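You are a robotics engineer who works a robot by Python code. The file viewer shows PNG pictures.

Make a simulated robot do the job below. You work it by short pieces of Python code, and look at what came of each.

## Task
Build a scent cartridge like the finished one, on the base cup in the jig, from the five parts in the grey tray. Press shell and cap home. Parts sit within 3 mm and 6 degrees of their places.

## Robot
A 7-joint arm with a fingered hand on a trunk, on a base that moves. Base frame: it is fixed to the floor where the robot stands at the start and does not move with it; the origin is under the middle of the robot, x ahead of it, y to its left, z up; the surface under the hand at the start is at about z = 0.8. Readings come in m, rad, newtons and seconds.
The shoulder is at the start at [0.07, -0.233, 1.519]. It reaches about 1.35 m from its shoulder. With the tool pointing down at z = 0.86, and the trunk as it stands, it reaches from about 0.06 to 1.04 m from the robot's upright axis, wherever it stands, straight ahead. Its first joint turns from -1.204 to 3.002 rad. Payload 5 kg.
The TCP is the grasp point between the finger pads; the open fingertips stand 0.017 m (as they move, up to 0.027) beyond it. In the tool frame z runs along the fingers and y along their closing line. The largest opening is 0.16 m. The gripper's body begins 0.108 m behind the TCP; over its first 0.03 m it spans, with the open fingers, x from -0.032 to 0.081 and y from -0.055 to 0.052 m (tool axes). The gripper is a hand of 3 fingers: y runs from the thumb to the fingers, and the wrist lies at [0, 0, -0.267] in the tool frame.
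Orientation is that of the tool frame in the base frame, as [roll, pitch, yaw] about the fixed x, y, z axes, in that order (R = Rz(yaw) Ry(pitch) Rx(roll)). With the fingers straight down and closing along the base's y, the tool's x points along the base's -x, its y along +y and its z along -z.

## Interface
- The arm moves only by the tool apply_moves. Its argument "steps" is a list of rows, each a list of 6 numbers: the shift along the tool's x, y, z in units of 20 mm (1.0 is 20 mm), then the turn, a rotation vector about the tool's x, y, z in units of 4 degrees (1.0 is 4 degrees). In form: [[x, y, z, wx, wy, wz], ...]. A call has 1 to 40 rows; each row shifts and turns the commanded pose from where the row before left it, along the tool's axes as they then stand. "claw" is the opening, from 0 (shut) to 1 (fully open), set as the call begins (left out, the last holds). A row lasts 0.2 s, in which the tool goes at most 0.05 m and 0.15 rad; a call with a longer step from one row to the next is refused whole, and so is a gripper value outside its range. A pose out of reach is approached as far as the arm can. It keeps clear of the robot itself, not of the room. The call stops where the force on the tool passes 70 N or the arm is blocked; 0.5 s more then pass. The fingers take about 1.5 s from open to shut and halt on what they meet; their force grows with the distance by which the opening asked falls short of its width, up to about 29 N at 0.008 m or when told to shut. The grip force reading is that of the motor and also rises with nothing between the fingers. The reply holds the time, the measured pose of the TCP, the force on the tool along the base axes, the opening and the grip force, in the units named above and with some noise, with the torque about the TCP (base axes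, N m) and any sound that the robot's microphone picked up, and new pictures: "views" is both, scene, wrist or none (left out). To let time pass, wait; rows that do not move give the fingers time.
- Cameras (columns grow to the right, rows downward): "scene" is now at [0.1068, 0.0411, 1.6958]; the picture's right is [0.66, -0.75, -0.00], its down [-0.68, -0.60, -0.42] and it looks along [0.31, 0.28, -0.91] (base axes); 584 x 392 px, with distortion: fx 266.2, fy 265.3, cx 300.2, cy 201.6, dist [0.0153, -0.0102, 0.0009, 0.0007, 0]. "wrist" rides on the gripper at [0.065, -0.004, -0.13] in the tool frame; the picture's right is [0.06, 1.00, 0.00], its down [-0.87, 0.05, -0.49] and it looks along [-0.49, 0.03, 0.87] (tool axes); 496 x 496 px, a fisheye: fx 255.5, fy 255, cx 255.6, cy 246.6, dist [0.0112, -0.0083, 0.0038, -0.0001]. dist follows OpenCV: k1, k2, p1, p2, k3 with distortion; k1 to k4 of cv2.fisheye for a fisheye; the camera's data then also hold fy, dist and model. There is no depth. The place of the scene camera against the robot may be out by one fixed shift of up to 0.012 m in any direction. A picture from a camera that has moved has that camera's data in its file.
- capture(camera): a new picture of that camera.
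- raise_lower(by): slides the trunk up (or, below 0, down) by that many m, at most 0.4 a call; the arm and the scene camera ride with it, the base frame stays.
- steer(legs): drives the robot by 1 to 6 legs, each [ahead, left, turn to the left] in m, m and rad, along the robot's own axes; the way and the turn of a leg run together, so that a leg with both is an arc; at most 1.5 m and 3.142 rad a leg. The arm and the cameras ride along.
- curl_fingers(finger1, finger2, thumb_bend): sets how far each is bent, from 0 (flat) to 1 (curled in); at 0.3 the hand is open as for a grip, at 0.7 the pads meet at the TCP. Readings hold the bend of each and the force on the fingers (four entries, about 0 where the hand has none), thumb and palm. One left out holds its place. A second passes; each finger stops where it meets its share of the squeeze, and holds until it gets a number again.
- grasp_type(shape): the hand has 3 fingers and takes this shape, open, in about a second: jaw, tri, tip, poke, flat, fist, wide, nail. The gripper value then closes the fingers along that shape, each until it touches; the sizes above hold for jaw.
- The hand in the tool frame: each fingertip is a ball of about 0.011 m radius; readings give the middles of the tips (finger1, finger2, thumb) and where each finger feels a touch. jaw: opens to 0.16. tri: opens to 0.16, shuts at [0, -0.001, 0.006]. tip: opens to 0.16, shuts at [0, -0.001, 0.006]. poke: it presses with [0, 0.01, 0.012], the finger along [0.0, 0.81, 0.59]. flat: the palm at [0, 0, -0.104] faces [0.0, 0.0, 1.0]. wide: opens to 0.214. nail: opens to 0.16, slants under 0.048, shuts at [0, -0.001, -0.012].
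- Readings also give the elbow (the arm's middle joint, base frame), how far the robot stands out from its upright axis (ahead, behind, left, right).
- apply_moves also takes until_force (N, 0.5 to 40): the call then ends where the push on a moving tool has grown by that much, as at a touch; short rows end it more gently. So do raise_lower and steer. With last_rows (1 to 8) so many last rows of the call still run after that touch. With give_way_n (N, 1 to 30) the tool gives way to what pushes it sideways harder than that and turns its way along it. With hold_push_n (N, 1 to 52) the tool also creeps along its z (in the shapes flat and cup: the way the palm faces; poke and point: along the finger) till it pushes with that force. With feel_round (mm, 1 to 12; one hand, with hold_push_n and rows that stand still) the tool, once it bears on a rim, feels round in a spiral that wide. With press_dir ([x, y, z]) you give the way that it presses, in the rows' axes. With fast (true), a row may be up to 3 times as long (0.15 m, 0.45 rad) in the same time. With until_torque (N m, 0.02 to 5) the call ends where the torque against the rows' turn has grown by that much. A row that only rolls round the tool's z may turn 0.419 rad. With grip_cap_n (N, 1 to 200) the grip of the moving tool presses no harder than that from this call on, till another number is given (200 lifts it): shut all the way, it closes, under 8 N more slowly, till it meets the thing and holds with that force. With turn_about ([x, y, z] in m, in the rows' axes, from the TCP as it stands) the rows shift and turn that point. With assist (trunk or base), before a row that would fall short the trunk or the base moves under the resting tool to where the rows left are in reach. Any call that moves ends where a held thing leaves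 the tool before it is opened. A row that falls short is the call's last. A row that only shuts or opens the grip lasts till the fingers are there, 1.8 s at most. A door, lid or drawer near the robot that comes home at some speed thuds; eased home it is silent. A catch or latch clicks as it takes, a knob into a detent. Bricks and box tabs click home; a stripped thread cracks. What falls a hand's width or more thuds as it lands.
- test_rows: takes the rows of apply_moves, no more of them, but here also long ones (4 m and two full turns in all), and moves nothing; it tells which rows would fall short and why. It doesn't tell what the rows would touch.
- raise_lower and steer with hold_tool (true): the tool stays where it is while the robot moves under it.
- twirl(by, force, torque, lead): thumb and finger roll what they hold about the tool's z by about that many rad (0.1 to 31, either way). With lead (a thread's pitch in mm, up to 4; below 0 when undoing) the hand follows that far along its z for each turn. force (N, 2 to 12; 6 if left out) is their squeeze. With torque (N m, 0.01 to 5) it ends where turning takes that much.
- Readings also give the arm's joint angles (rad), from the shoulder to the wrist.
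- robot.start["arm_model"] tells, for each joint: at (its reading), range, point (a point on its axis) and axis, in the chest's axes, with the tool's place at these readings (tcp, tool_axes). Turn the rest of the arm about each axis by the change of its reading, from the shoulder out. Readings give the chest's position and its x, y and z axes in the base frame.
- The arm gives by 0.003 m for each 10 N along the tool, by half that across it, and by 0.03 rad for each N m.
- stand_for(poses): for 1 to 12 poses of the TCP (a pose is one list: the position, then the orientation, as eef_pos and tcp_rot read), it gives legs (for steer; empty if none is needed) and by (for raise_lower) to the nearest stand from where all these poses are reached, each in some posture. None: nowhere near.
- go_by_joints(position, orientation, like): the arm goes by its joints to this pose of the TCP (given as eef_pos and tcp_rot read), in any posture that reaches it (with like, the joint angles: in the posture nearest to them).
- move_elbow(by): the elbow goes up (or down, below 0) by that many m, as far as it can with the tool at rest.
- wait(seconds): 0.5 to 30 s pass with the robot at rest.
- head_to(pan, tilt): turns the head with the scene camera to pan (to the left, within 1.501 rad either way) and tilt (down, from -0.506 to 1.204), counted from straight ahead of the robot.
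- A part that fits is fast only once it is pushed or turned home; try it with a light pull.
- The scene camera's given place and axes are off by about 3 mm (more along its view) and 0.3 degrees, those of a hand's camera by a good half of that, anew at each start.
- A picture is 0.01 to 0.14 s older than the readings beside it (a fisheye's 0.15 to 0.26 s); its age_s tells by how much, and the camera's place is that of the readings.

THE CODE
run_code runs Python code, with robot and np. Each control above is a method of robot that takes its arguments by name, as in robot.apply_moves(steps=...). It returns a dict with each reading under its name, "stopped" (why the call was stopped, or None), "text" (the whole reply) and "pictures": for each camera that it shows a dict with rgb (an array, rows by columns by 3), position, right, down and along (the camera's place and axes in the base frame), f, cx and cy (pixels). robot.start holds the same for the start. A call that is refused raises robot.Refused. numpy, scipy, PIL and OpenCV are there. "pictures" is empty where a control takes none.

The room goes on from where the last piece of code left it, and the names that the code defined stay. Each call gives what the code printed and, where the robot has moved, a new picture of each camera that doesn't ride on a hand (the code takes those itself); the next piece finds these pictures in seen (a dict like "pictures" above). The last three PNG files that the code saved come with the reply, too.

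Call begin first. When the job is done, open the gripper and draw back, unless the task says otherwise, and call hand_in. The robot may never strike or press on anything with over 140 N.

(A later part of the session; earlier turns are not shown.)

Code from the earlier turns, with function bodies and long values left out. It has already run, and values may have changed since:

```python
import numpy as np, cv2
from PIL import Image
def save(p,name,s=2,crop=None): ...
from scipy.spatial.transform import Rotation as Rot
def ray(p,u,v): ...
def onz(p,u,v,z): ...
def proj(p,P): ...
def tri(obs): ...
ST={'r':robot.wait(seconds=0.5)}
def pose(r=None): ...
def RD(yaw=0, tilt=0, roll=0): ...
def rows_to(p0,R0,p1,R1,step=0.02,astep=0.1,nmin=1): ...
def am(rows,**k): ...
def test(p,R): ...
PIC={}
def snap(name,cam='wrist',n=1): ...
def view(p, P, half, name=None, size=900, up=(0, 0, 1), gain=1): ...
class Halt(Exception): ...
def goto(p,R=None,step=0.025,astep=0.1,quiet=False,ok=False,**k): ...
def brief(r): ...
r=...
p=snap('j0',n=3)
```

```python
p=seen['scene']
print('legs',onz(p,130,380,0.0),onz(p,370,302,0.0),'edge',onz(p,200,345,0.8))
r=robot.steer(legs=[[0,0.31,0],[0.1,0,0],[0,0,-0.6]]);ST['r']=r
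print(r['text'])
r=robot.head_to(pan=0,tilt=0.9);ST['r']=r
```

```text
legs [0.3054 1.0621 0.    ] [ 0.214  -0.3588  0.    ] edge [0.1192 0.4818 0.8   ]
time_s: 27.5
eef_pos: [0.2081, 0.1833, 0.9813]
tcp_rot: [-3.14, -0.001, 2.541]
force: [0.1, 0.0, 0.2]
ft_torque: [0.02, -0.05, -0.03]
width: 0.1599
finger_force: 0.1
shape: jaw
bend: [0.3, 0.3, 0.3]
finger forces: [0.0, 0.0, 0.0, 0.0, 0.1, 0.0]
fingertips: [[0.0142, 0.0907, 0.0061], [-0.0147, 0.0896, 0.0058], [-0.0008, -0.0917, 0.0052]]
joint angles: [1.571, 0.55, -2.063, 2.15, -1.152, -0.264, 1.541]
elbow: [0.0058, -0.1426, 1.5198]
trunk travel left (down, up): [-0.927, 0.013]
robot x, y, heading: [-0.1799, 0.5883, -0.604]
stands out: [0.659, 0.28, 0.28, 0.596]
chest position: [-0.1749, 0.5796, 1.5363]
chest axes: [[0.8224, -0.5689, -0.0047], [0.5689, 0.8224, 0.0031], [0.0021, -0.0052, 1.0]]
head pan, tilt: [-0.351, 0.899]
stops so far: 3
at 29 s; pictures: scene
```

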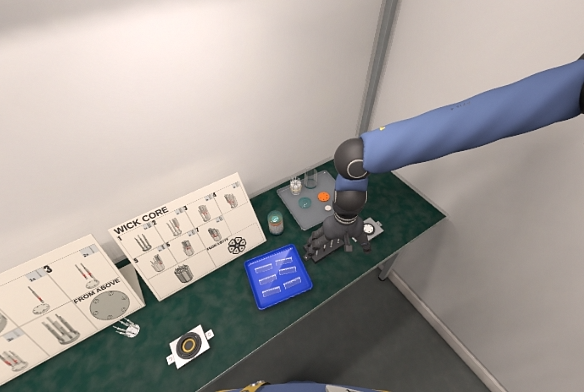

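```python
for y in (0.08,0.0,-0.045):
    r=goto((0.28,y,0.98),RD())
    if r['elbow'][1]<-0.25: raise Halt('elbow')
print(r['joint angles'])
p=snap('j1',n=3);save(p,'a.png')
goto((0.30,-0.045,0.88),RD())
p=snap('j2',n=3);save(p,'b.png');view(p,(0.27,-0.045,0.82),0.05,'c.png',up=(1,0,0))
```

```text
t 30.7 p [0.2807 0.0798 0.9801] rot [179.7   0.3 180. ] F [0.4, 0.6, 0.0] T [0.01, 0.0, 0.03] w 0.1599 ff 0.0 elb [-0.01 -0.15  1.55] stop None []
t 32.0 p [ 0.2811 -0.0015  0.9787] rot [ 179.9   -0.1 -179.9] F [-0.5, 0.2, -0.3] T [-0.01, 0.01, -0.03] w 0.1599 ff 0.0 elb [-0.05 -0.16  1.54] stop None []
t 33.6 p [ 0.2779 -0.0464  0.9805] rot [ 179.9    0.  -180. ] F [-0.1, -0.6, 0.5] T [0.0, -0.01, 0.05] w 0.1599 ff 0.0 elb [-0.08 -0.18  1.55] stop None []
[1.637, 0.696, -2.107, 1.768, -1.08, -0.049, 0.443]
t 35.6 p [ 0.3007 -0.0444  0.8786] rot [-179.6   -0.3 -179.9] F [0.0, 0.5, -0.6] T [-0.04, 0.02, 0.0] w 0.1599 ff 0.0 elb [-0.03 -0.16  1.48] stop None []
at 36 s; pictures: scene, a.png, b.png, c.png
```

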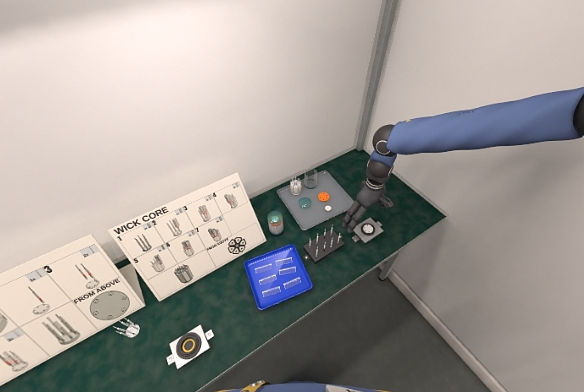

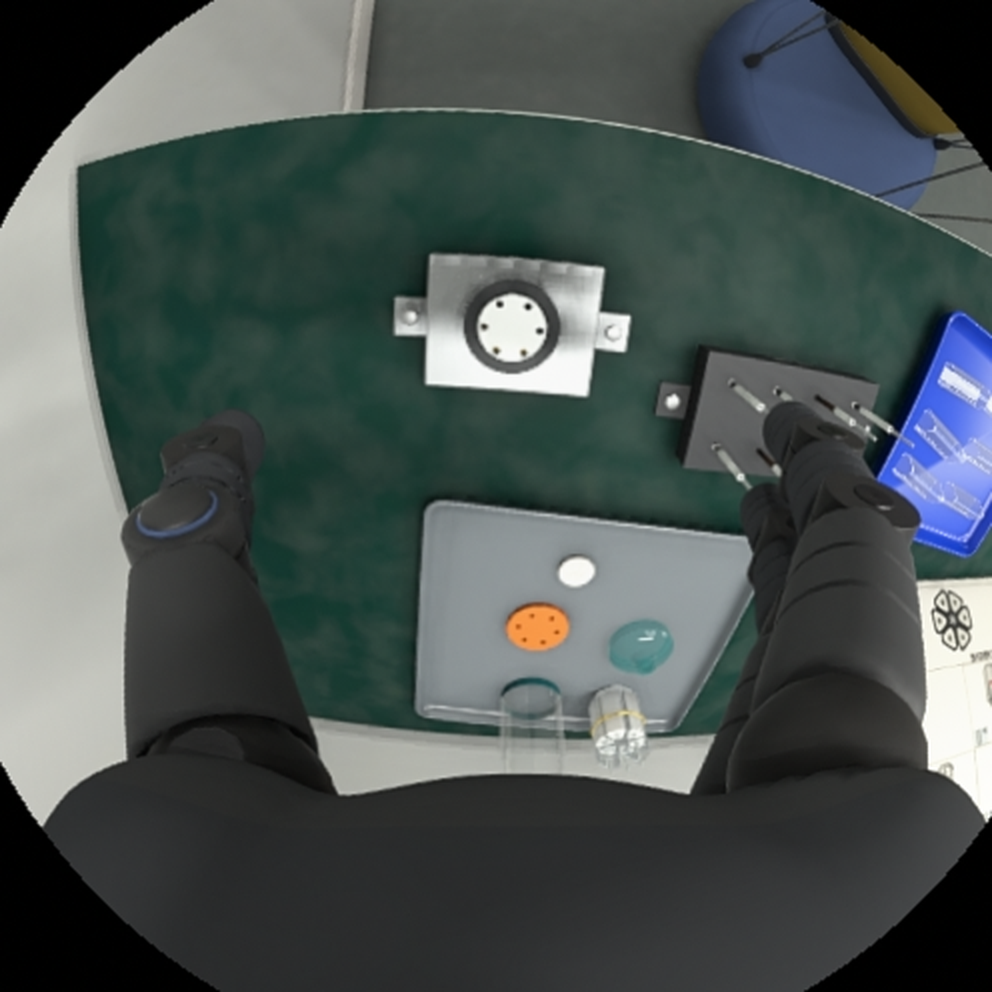

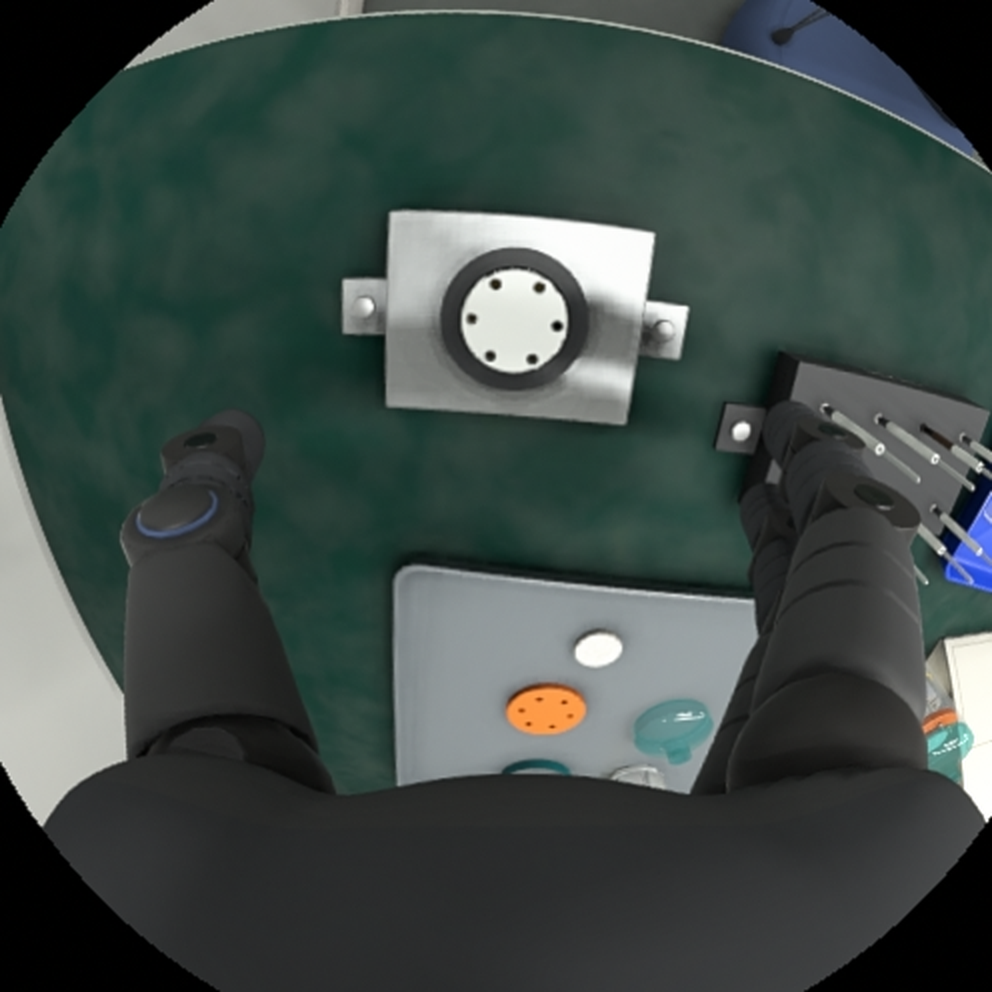

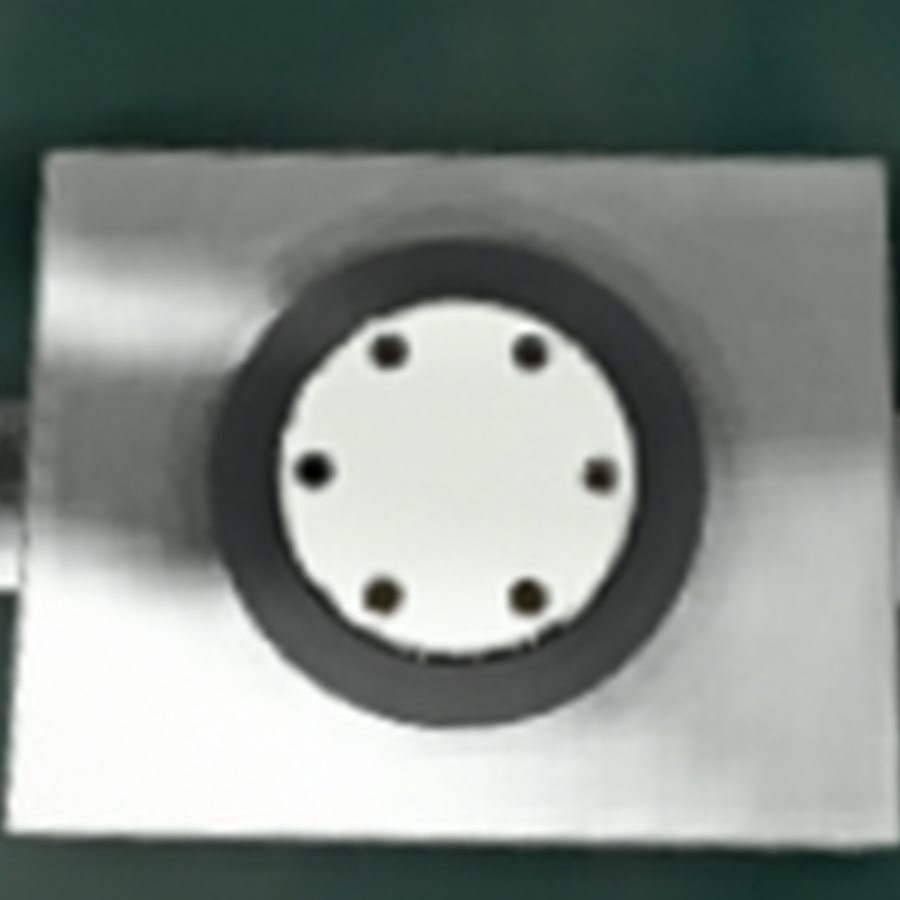

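```python
p=seen['scene']
J2=onz(p,189,345,0.82);print(J2, 'pinholder',onz(p,131,330,0.8))
goto((0.30,-0.045,0.98),RD())
goto((0.30,0.2,0.98),RD(0))
print(test((J2[0]+0.02,J2[1],0.98),RD(20)))
r=robot.head_to(pan=1.5,tilt=0.6);ST['r']=r
save(r['pictures']['scene'],'a.png',2)
r=robot.head_to(pan=0.4,tilt=1.0);ST['r']=r
save(r['pictures']['scene'],'b.png',2)
```

```text
[0.261  0.6951 0.82  ] pinholder [0.4167 0.8379 0.8   ]
t 37.5 p [ 0.2988 -0.0449  0.981 ] rot [-180.     0.2 -179.9] F [0.7, -0.5, -0.3] T [0.03, -0.02, 0.02] w 0.1599 ff 0.1 elb [-0.06 -0.17  1.53] stop None []
t 39.8 p [0.3024 0.2007 0.9828] rot [-180.    -0.2  179.9] F [0.9, 0.1, 0.6] T [-0.04, 0.0, 0.04] w 0.1599 ff 0.0 elb [ 0.06 -0.11  1.5 ] stop None []
every row is in reach
fingertips at the last pose, as now bent (base frame): [[0.236, 0.774, 0.974], [0.265, 0.784, 0.974], [0.312, 0.608, 0.975]]
at 44 s; pictures: scene, a.png, b.png
```

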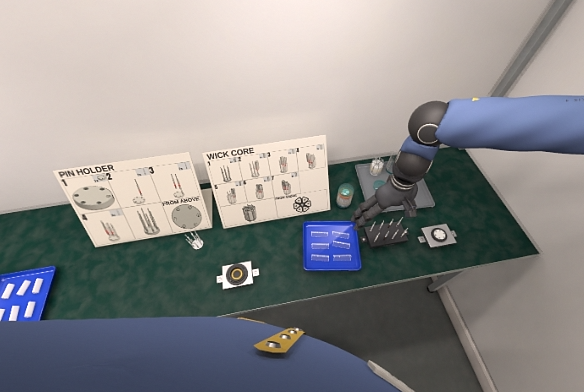

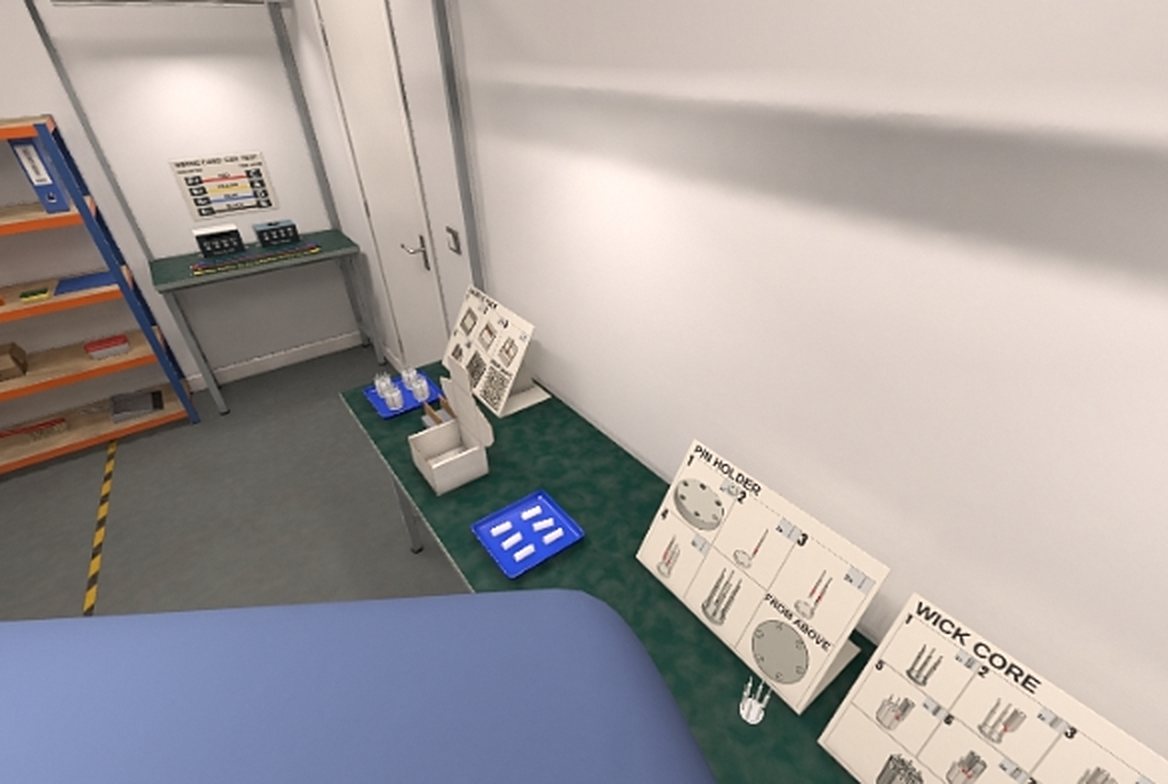

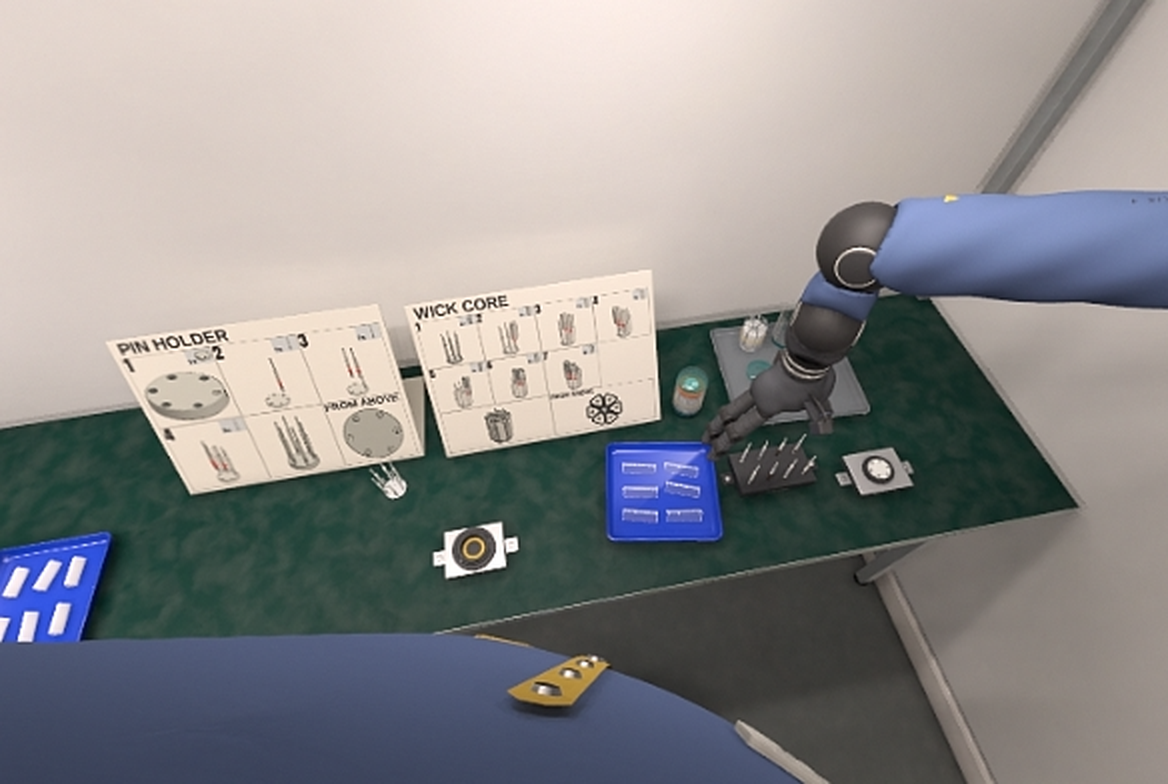

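```python
goto((0.28,0.45,0.98),RD(0))
r=goto((0.28,0.695,0.98),RD(0));print(r['joint angles'])
p=snap('k1',n=3);save(p,'a.png')
goto((0.29,0.695,0.88),RD(0))
p=snap('k2',n=3);save(p,'b.png');view(p,(0.261,0.695,0.82),0.05,'c.png',up=(1,0,0))
```

```text
t 46.8 p [0.2815 0.4515 0.9812] rot [ 179.9   -0.1 -180. ] F [-0.1, 0.4, 1.2] T [0.02, 0.03, 0.0] w 0.1599 ff 0.1 elb [0.22 0.06 1.49] stop None []
t 49.9 p [0.2807 0.6936 0.9796] rot [-179.9    0.3  179.9] F [-0.2, -0.1, 0.2] T [0.02, 0.0, 0.0] w 0.1599 ff 0.0 elb [0.3  0.29 1.45] stop None []
[1.466, -0.412, -1.906, 1.84, -1.316, -0.175, 1.644]
t 51.8 p [0.2891 0.6966 0.8794] rot [-179.9   -0.2  179.9] F [0.9, -0.8, 0.0] T [0.02, 0.01, 0.01] w 0.1599 ff 0.0 elb [0.29 0.3  1.38] stop None []
at 52 s; pictures: scene, a.png, b.png, c.png
```

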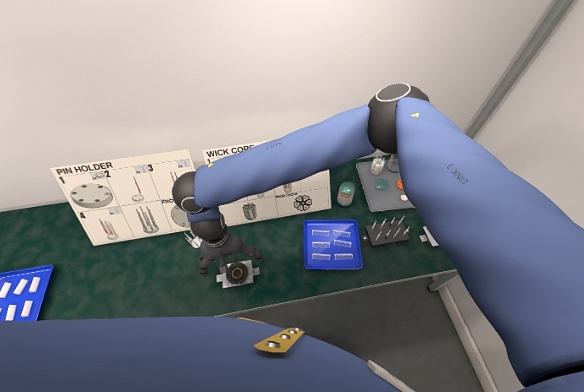

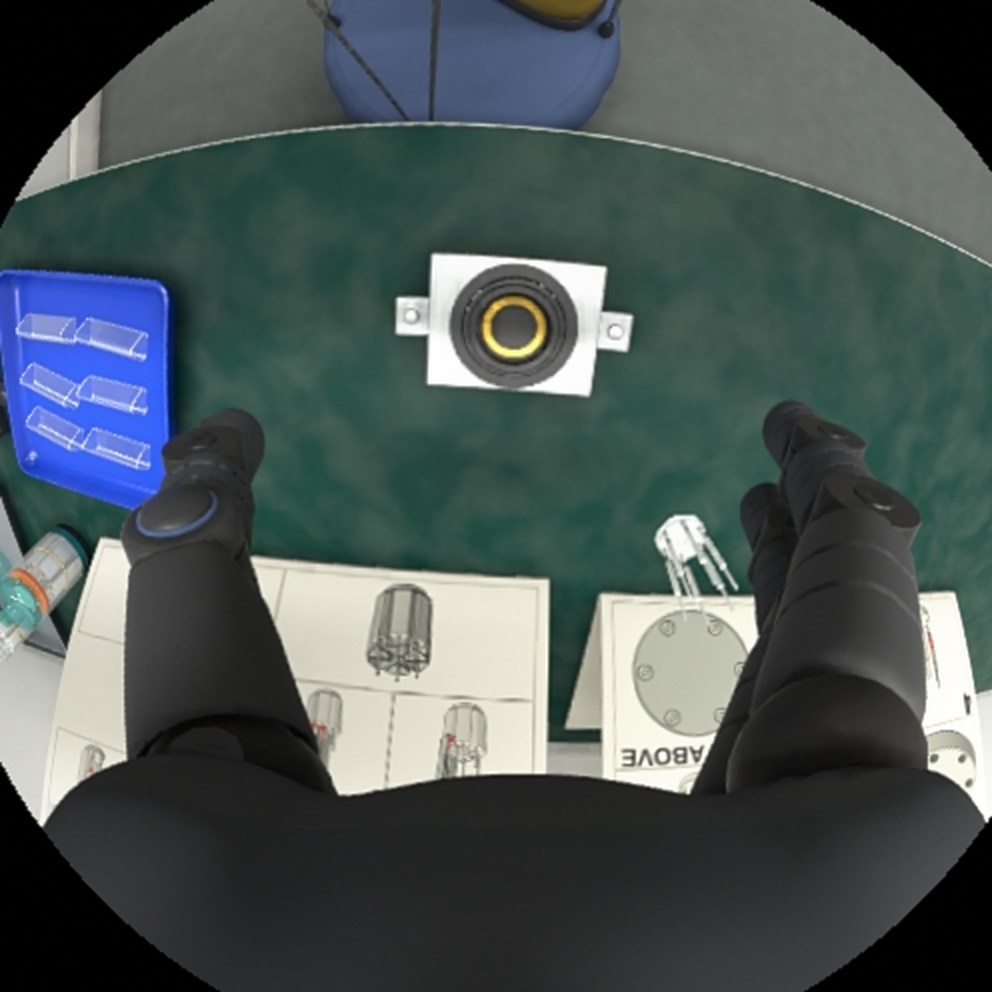

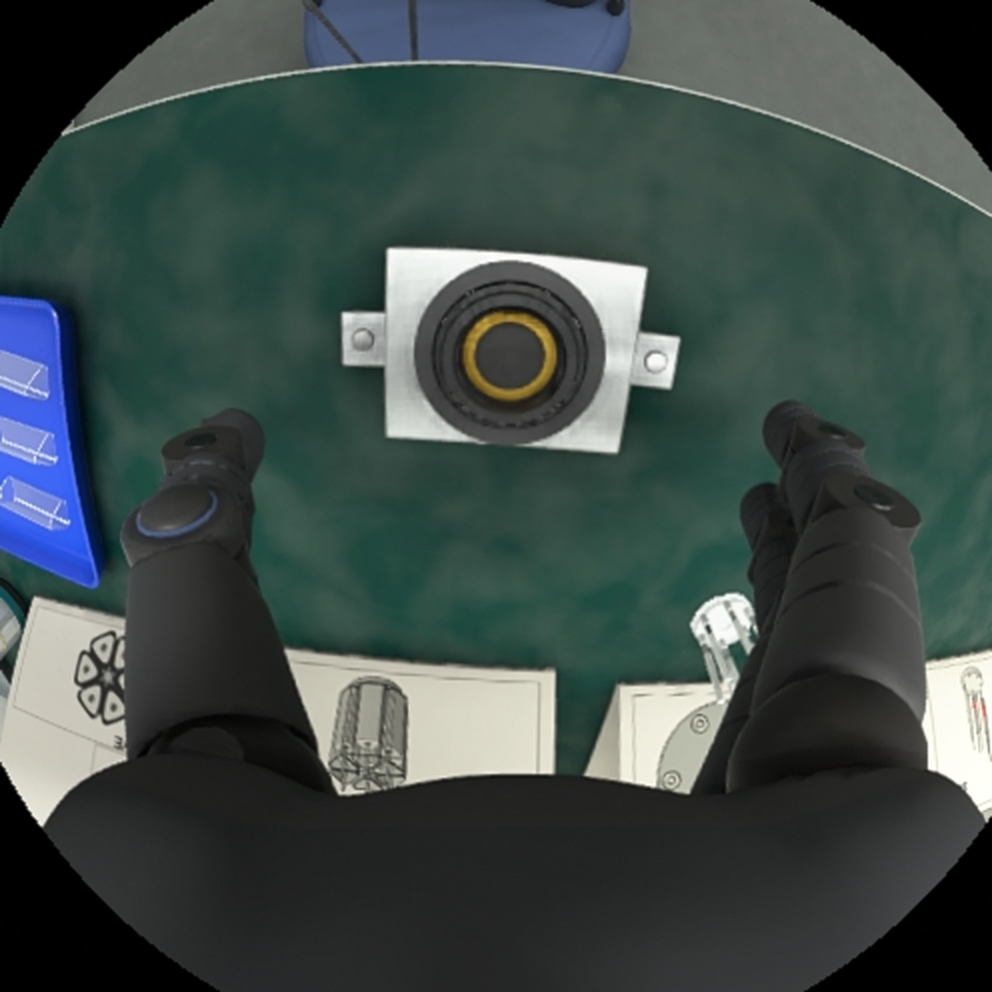

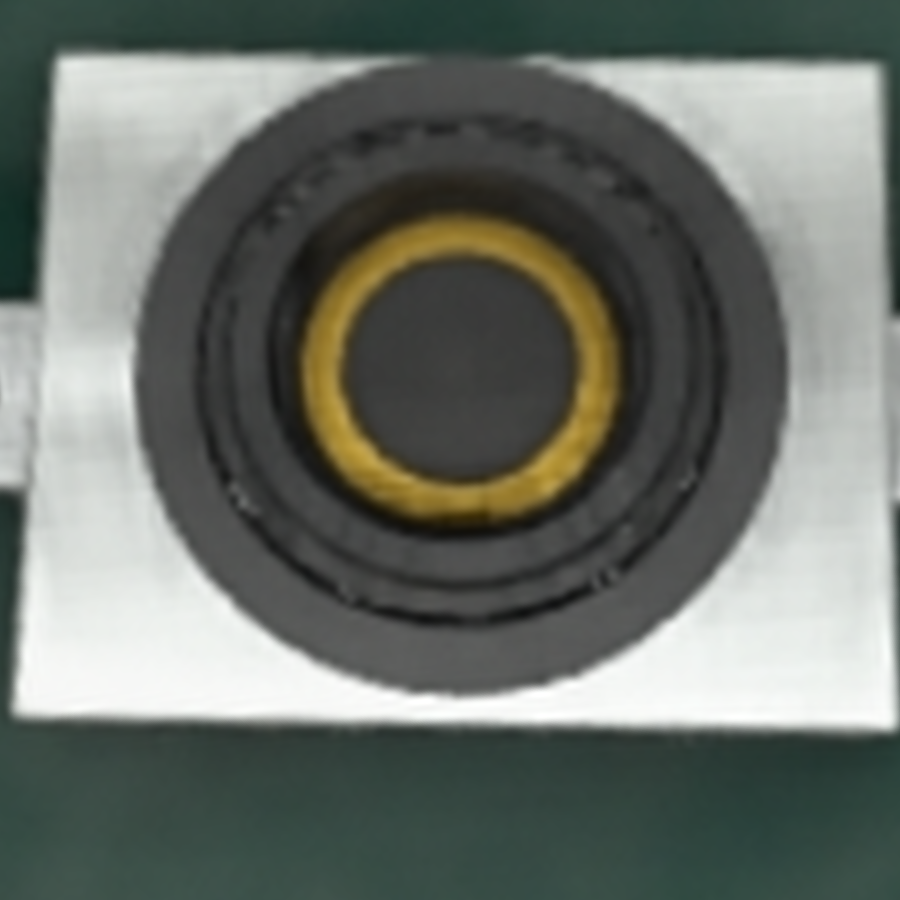

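```python
P=[]
for i in range(6):
    r=robot.capture(camera='wrist');P.append(list(r['eef_pos'])+list(r['tcp_rot'])+list(r['pictures']['wrist']['position'])+list(r['pictures']['wrist']['along']))
print(np.array(P))
C0=np.array([0.270,0.694,0.82])
goto((0.30,0.695,0.89),RD(0,40));p=snap('k3',n=3);view(p,C0,0.05,'a.png')
goto((0.285,0.715,0.89),RD(50,30));p=snap('k4',n=3);view(p,C0,0.05,'b.png')
goto((0.27,0.71,0.88),RD(80,0));p=snap('k5',n=3);print(ST['r']['joint angles'])
goto((0.27,0.695,0.88),RD(0,0));p=snap('k6',n=3)
goto((0.27,0.68,0.88),RD(-80,0));p=snap('k7',n=3);print(ST['r']['joint angles'])
goto((0.285,0.67,0.89),RD(-60,40));p=snap('k8',n=3);view(p,C0,0.05,'c.png');print(ST['r']['joint angles'])
```

```text
Traceback (most recent call last):
  File "code13", line 4, in <module>
    r=robot.capture(camera='wrist');P.append(list(r['eef_pos'])+list(r['tcp_rot'])+list(r['pictures']['wrist']['position'])+list(r['pictures']['wrist']['along']))
                                                  ~^^^^^^^^^^^
KeyError: 'eef_pos'
at 52 s; pictures: none, as the robot has not moved
```

```python
P=[]
for i in range(6):
    r=robot.wait(seconds=0.5);q=robot.capture(camera='wrist');P.append(list(r['eef_pos'])+list(r['tcp_rot'])+list(q['pictures']['wrist']['position'])+list(q['pictures']['wrist']['along']))
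print(np.array(P));ST['r']=r
C0=np.array([0.270,0.694,0.82])
goto((0.30,0.695,0.89),RD(0,40));p=snap('k3',n=3);view(p,C0,0.05,'a.png')
goto((0.285,0.715,0.89),RD(50,30));p=snap('k4',n=3);view(p,C0,0.05,'b.png')
goto((0.27,0.71,0.88),RD(70,0));p=snap('k5',n=3);print(ST['r']['joint angles'])
goto((0.27,0.695,0.88),RD(0,0));p=snap('k6',n=3)
goto((0.27,0.68,0.88),RD(-70,0));p=snap('k7',n=3);print(ST['r']['joint angles'])
goto((0.285,0.67,0.89),RD(-60,40));p=snap('k8',n=3);view(p,C0,0.05,'c.png');print(ST['r']['joint angles'])
```

```text
[[ 0.2898  0.6957  0.8802  3.141  -0.001   3.14    0.2231  0.6924  1.0104  0.4906  0.0274 -0.8709]
 [ 0.2898  0.6957  0.8802  3.141  -0.001   3.14    0.2231  0.6924  1.0104  0.4906  0.0274 -0.8709]
 [ 0.2897  0.6957  0.8802  3.141  -0.001   3.14    0.223   0.6924  1.0104  0.4906  0.0275 -0.8709]
 [ 0.2897  0.6957  0.8802  3.141  -0.001   3.14    0.223   0.6924  1.0104  0.4906  0.0274 -0.8709]
 [ 0.2897  0.6957  0.8802  3.141  -0.001   3.14    0.223   0.6924  1.0104  0.4906  0.0275 -0.8709]
 [ 0.2898  0.6957  0.8802  3.141  -0.001   3.14    0.2231  0.6924  1.0104  0.4906  0.0274 -0.8709]]
t 57.1 p [0.2995 0.6951 0.8862] rot [ 179.2   33.8 -179.8] F [-0.3, 0.3, 0.1] T [0.0, 0.01, 0.01] w 0.1599 ff 0.1 elb [0.27 0.31 1.31] stop None ['out of reach, approached as far as the arm can: row 7 (row 7: joint 2, 5 at its end (1 is at the shoulder); short by 0.003 m and 0.105 rad)']
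t 60.5 p [0.2869 0.7146 0.8906] rot [ 179.9   30.4 -130.3] F [0.3, -0.7, 0.0] T [0.02, 0.02, -0.02] w 0.1599 ff 0.0 elb [0.24 0.16 1.34] stop None []
t 63.4 p [0.2687 0.7104 0.88  ] rot [-180.    -0.1 -110.2] F [0.1, -0.3, -0.3] T [-0.01, 0.01, -0.01] w 0.1599 ff 0.2 elb [0.28 0.3  1.35] stop None []
[1.255, -0.412, -1.993, 1.712, -1.323, -0.33, 0.323]
t 66.9 p [0.2707 0.6941 0.8802] rot [-179.9   -0.2 -179.8] F [-0.1, -0.3, -0.6] T [-0.02, 0.0, 0.01] w 0.1599 ff 0.0 elb [0.28 0.29 1.35] stop None []
t 70.4 p [0.2703 0.681  0.8803] rot [-179.9   -0.1  109.9] F [0.1, 0.2, -0.7] T [-0.04, 0.02, -0.02] w 0.1599 ff 0.1 elb [0.28 0.27 1.35] stop None []
[1.258, -0.358, -1.983, 1.749, -1.332, -0.344, 2.744]
t 71.7 p [0.2729 0.6764 0.8802] rot [179.2   6.8 111.6] F [-0.4, -0.5, -0.2] T [0.03, -0.02, 0.03] w 0.1599 ff 0.0 elb [0.28 0.31 1.34] stop None ['out of reach, approached as far as the arm can: row 2 (row 2: joint 2, 5 at its end (1 is at the shoulder); short by 0.002 m and 0.052 rad)']
[1.241, -0.417, -1.993, 1.728, -1.454, -0.403, 2.8]
at 72 s; pictures: scene, a.png, b.png, c.png
```

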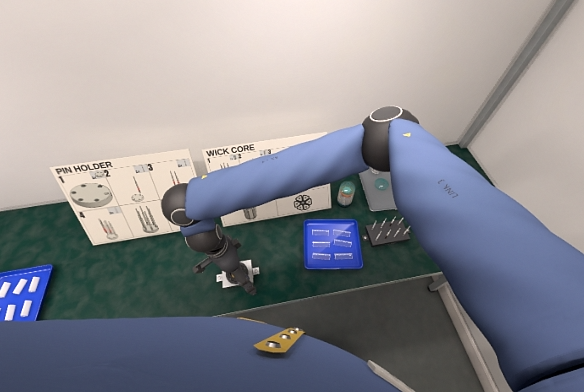

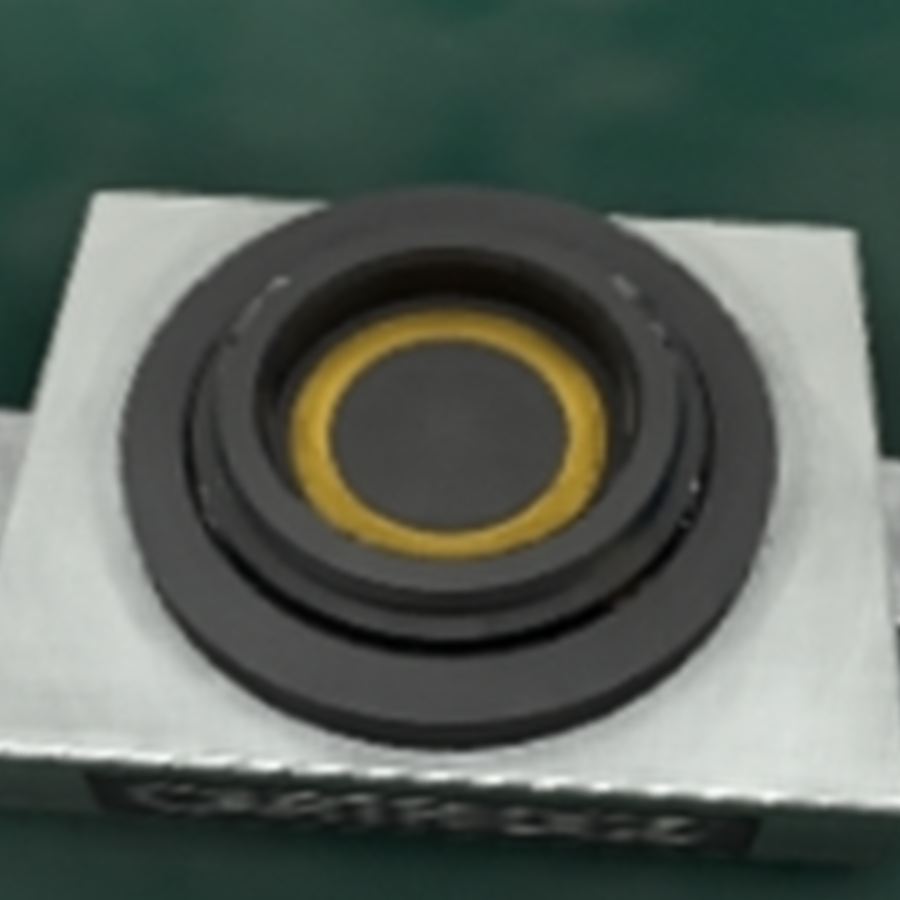

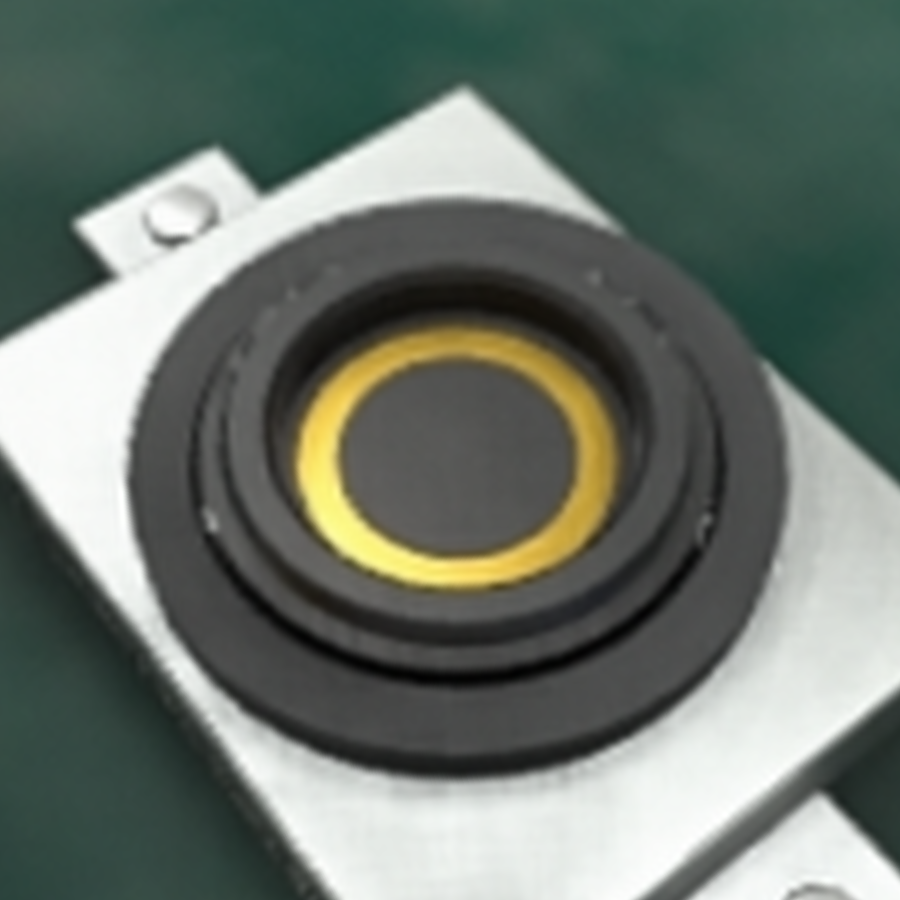

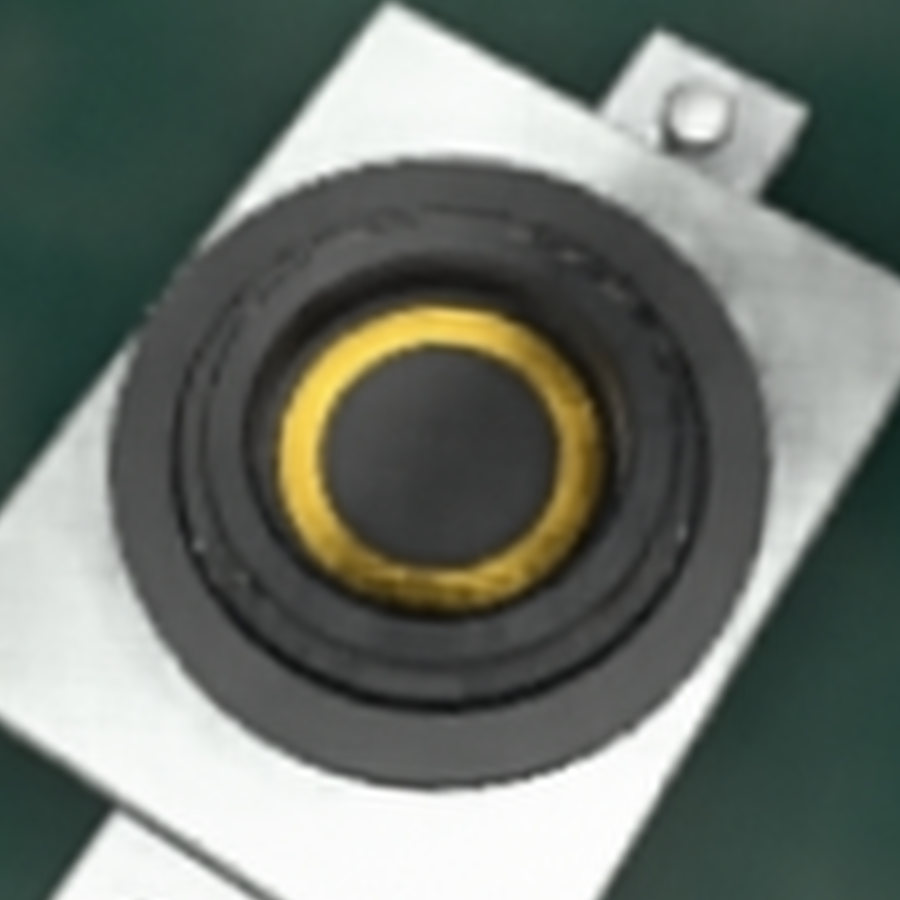

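```python
def camR(p): 
    M=np.stack([p['right'],p['down'],p['along']],1);u,s,vt=np.linalg.svd(M);return u@vt
for k,p in PIC.items():
    t,R=p['pose'];print(k,R.T@(p['position']-t)*1000,np.degrees(Rot.from_matrix(R.T@camR(p)).as_rotvec()))
from scipy.ndimage import map_coordinates
def ringpts(p,C,rr):
    im=p['rgb'].astype(float);Y=(im[...,0]+im[...,1])/2
    yel=Y-im[...,2]
    # rough centre
    c=proj(p,C)[0];m=(yel>40);yy,xx=np.mgrid[:496,:496];m&=(np.hypot(xx-c[0],yy-c[1])<45)
    e=cv2.fitEllipse(np.stack([xx[m],yy[m]],1).astype(np.float32));c=np.array(e[0])
    pts=[]
    for a in np.radians(np.arange(0,360,6)):
        s=np.arange(3,40,0.1);u=c[0]+s*np.cos(a);v=c[1]+s*np.sin(a)
        f=map_coordinates(Y,[v,u],order=3);g=map_coordinates(yel,[v,u],order=1)
        i=np.argmax(g)
        if g[i]<40:continue
        d=np.gradient(f);lo=max(i-50,0);j=lo+np.argmax(d[lo:i+1])
        pts.append((u[j],v[j]))
    return np.array(pts)
KS=['k1','k2','k3','k4','k5','k6','k7','k8']
RP={k:ringpts(PIC[k],C0,0.013) for k in KS}
from scipy.optimize import least_squares
def corr(p,x):
    q=dict(p);Rc=camR(p);q['position']=p['position']+Rc@x[:3];Rn=Rc@Rot.from_rotvec(x[3:6]).as_matrix()
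    q['right'],q['down'],q['along']=Rn.T;return q
def rays(p,uv):
    uv=np.atleast_2d(uv);x=(uv[:,0]-p['cx'])/p['f'];y=(uv[:,1]-p['cy'])/p['fy'];td=np.hypot(x,y);k=p['dist'];t=td
    for i in range(10): t=td/(1+k[0]*t**2+k[1]*t**4+k[2]*t**6+k[3]*t**8)
    s=np.sin(t)/np.maximum(td,1e-9)
    return (x*s)[:,None]*p['right']+(y*s)[:,None]*p['down']+np.cos(t)[:,None]*p['along']
def plane(p,uv,z):
    d=rays(p,uv);return p['position']+d*((z-p['position'][2])/d[:,2])[:,None]
def fitc(X):
    s=least_squares(lambda c:np.hypot(X[:,0]-c[0],X[:,1]-c[1])-c[2],[*X[:,:2].mean(0),0.015],loss='soft_l1',f_scale=2e-4);return s.x
def res(x):
    o=[]
    for k in KS:
        X=plane(corr(PIC[k],x),RP[k],x[8]);o.append((np.hypot(X[:,0]-x[6],X[:,1]-x[7])-x[9])*1000/np.sqrt(len(X))/0.15)
    o.append(x[:3]/0.0015);o.append(x[3:6]/np.radians(0.2))
    return np.concatenate(o)
s=least_squares(res,[0,0,0,0,0,0,*C0,0.013],x_scale=1e-3);print(s.x*1000,s.cost)
for k in KS: print(k,fitc(plane(PIC[k],RP[k],s.x[8]))*1000,fitc(plane(corr(PIC[k],s.x),RP[k],s.x[8]))*1000)
```

```text
t1 [  62.7239   -3.8303 -130.6519] [-23.437  -22.0363  84.2545]
t2 [  65.9231   -4.7333 -131.252 ] [-23.5154 -22.2155  84.2549]
t3 [  66.3458   -3.7342 -129.69  ] [-23.4196 -22.1885  84.3416]
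j0 [  65.9242   -3.7277 -130.1364] [-23.5726 -22.1279  84.4921]
j1 [  65.3988   -2.7204 -129.5045] [-23.4487 -22.0888  84.299 ]
j2 [  66.5309   -4.4799 -130.3979] [-23.6749 -21.9921  84.4325]
k1 [  65.0418   -5.212  -130.2187] [-23.5549 -22.0893  84.2411]
k2 [  66.0234   -4.4276 -130.4367] [-23.5024 -22.3287  84.4195]
k3 [  64.2465   -3.8201 -129.7184] [-23.4818 -22.2659  84.4396]
k4 [  66.8494   -2.8979 -130.0696] [-23.4795 -22.0083  84.4041]
k5 [  66.5396   -2.0716 -130.0323] [-23.6167 -22.2573  84.3293]
k6 [  64.8408   -3.0487 -130.837 ] [-23.4725 -22.0925  84.4463]
k7 [  63.2319   -5.4155 -129.4871] [-23.5515 -22.1374  84.4272]
k8 [  65.9841   -4.9667 -130.9288] [-23.494  -22.1117  84.2772]
[ -2.2256   1.6357   0.876    3.5866   6.1339   6.7957 270.7238 693.1628 823.267   13.2347] 96.3688877484719
k1 [270.1869 692.5852  13.2096] [270.9742 692.7547  13.1982]
k2 [269.5882 693.8293  13.2346] [270.783  693.1723  13.2199]
k3 [270.1644 694.1539  13.1732] [271.7751 693.485   13.2282]
k4 [269.0229 691.4288  13.1201] [270.4917 692.1766  13.1628]
k5 [268.7878 692.1765  13.1815] [269.8092 693.0397  13.1601]
k6 [270.5088 694.1263  13.2712] [271.6647 693.4255  13.2473]
k7 [270.6183 693.897   13.2748] [270.41   692.5084  13.2654]
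k8 [270.1041 696.0444  13.2407] [269.9645 694.6183  13.2404]
at 72 s; pictures: none, as the robot has not moved
```

```python
MT=np.mean([p['pose'][1].T@(p['position']-p['pose'][0]) for p in PIC.values()],0)
MR=Rot.from_matrix([p['pose'][1].T@camR(p) for p in PIC.values()]).mean().as_matrix()
print(MT)
def mix(p,w,wr=None):
    if wr is None: wr=w
    t,R=p['pose'];q=dict(p);q['position']=(1-w)*p['position']+w*(t+R@MT)
    Rc=camR(p);Rn=Rc@Rot.from_rotvec(wr*Rot.from_matrix(Rc.T@R@MR).as_rotvec()).as_matrix()
    q['right'],q['down'],q['along']=Rn.T;return q
for w in (0,0.5,1):
    Q={k:mix(PIC[k],w) for k in KS}
    def res(x):
        o=[]
        for k in KS:
            X=plane(corr(Q[k],x),RP[k],x[8]);o.append((np.hypot(X[:,0]-x[6],X[:,1]-x[7])-x[9])*1000/np.sqrt(len(X))/0.4)
        o.append(x[:3]/0.0015);o.append(x[3:6]/np.radians(0.2))
        return np.concatenate(o)
    s=least_squares(res,[0,0,0,0,0,0,*C0,0.013],x_scale=1e-3);print(w,s.x*1000,s.cost)
    print(np.array([fitc(plane(corr(Q[k],s.x),RP[k],s.x[8]))*1000 for k in KS]).T)
```

```text
[ 0.0654 -0.0039 -0.1302]
0 [ -1.0867   0.85     0.1188   0.245    1.9684   1.49   270.7827 693.1777 822.2787  13.3401] 15.115779305280176
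[[271.1765 270.7012 271.8622 270.5073 269.7607 271.7409 270.5296 270.0751]
 [692.2593 693.2474 693.5927 692.2744 693.0204 693.5542 692.6307 694.7088]
 [ 13.2689  13.3261  13.3363  13.2691  13.2697  13.3598  13.3683  13.3427]]
0.5 [ -0.6499   1.0585   0.2216  -0.687    1.3859   1.0034 271.3554 693.6749 822.1986  13.3443] 4.882556882946039
[[271.5127 271.2163 271.5692 271.7304 270.5868 271.9183 271.3194 271.1219]
 [693.0367 694.0334 693.9881 693.3002 693.5387 693.4503 693.549  694.3539]
 [ 13.2772  13.3256  13.3534  13.3523  13.2824  13.3556  13.405   13.3377]]
1 [ -0.2125   1.2814   0.3438  -1.5702   0.8002   0.528  271.9249 694.1731 822.1565  13.3602] 6.269558032353373
[[271.8479 271.7311 271.2647 272.9509 271.4106 272.0899 272.1072 272.166 ]
 [693.8133 694.8207 694.3846 694.3215 694.0571 693.3475 694.4673 694.0005]
 [ 13.2832  13.3215  13.3665  13.4321  13.2916  13.3477  13.438   13.329 ]]
at 72 s; pictures: none, as the robot has not moved
```

```python
w=0.65
Q={k:mix(PIC[k],w) for k in KS}
s=least_squares(res,[0,0,0,0,0,0,*C0,0.013],x_scale=1e-3);print(s.x*1000,s.cost)
CAL=s.x[:6].copy();CUP=s.x[6:9].copy()
def cam(k): return corr(mix(PIC[k] if isinstance(k,str) else k,0.65),CAL)
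def circ(c,z,r,n=120):
    a=np.linspace(0,2*np.pi,n,endpoint=False);return np.stack([c[0]+r*np.cos(a),c[1]+r*np.sin(a),np.full(n,z)],1)
def overlay(v,sets,name,gamma=1):
    im=(255*(v['rgb']/255.)**gamma).astype(np.uint8).copy()
    cols=[(255,0,0),(0,255,0),(0,120,255),(255,0,255),(0,255,255),(255,255,0),(255,128,0),(255,255,255)]
    for i,X in enumerate(sets):
        for u in proj(v,X): cv2.circle(im,(int(round(u[0])),int(round(u[1]))),1,cols[i%8],-1)
    if name:Image.fromarray(im).save(name)
    return im
def recentre(k,z=None):
    q=cam(k);c=fitc(plane(q,RP[k],CUP[2]));q['position']=q['position']+np.r_[CUP[:2]-c[:2],0];return q
for k,n in (('k3','a.png'),('k4','b.png'),('k2','c.png')):
    v=view(recentre(k),CUP,0.042)
    overlay(v,[circ(CUP,0.830,0.021,60),circ(CUP,0.830,0.0255,60),circ(CUP,0.824,0.0285,60),circ(CUP,0.824,0.0365,60)],n,0.6)
```

```text
[ -0.5187   1.1238   0.2563  -0.9572   1.2104   0.8595 271.5266 693.8243 822.182   13.3478] 4.075262508051354
at 72 s; pictures: a.png, b.png, c.png
```

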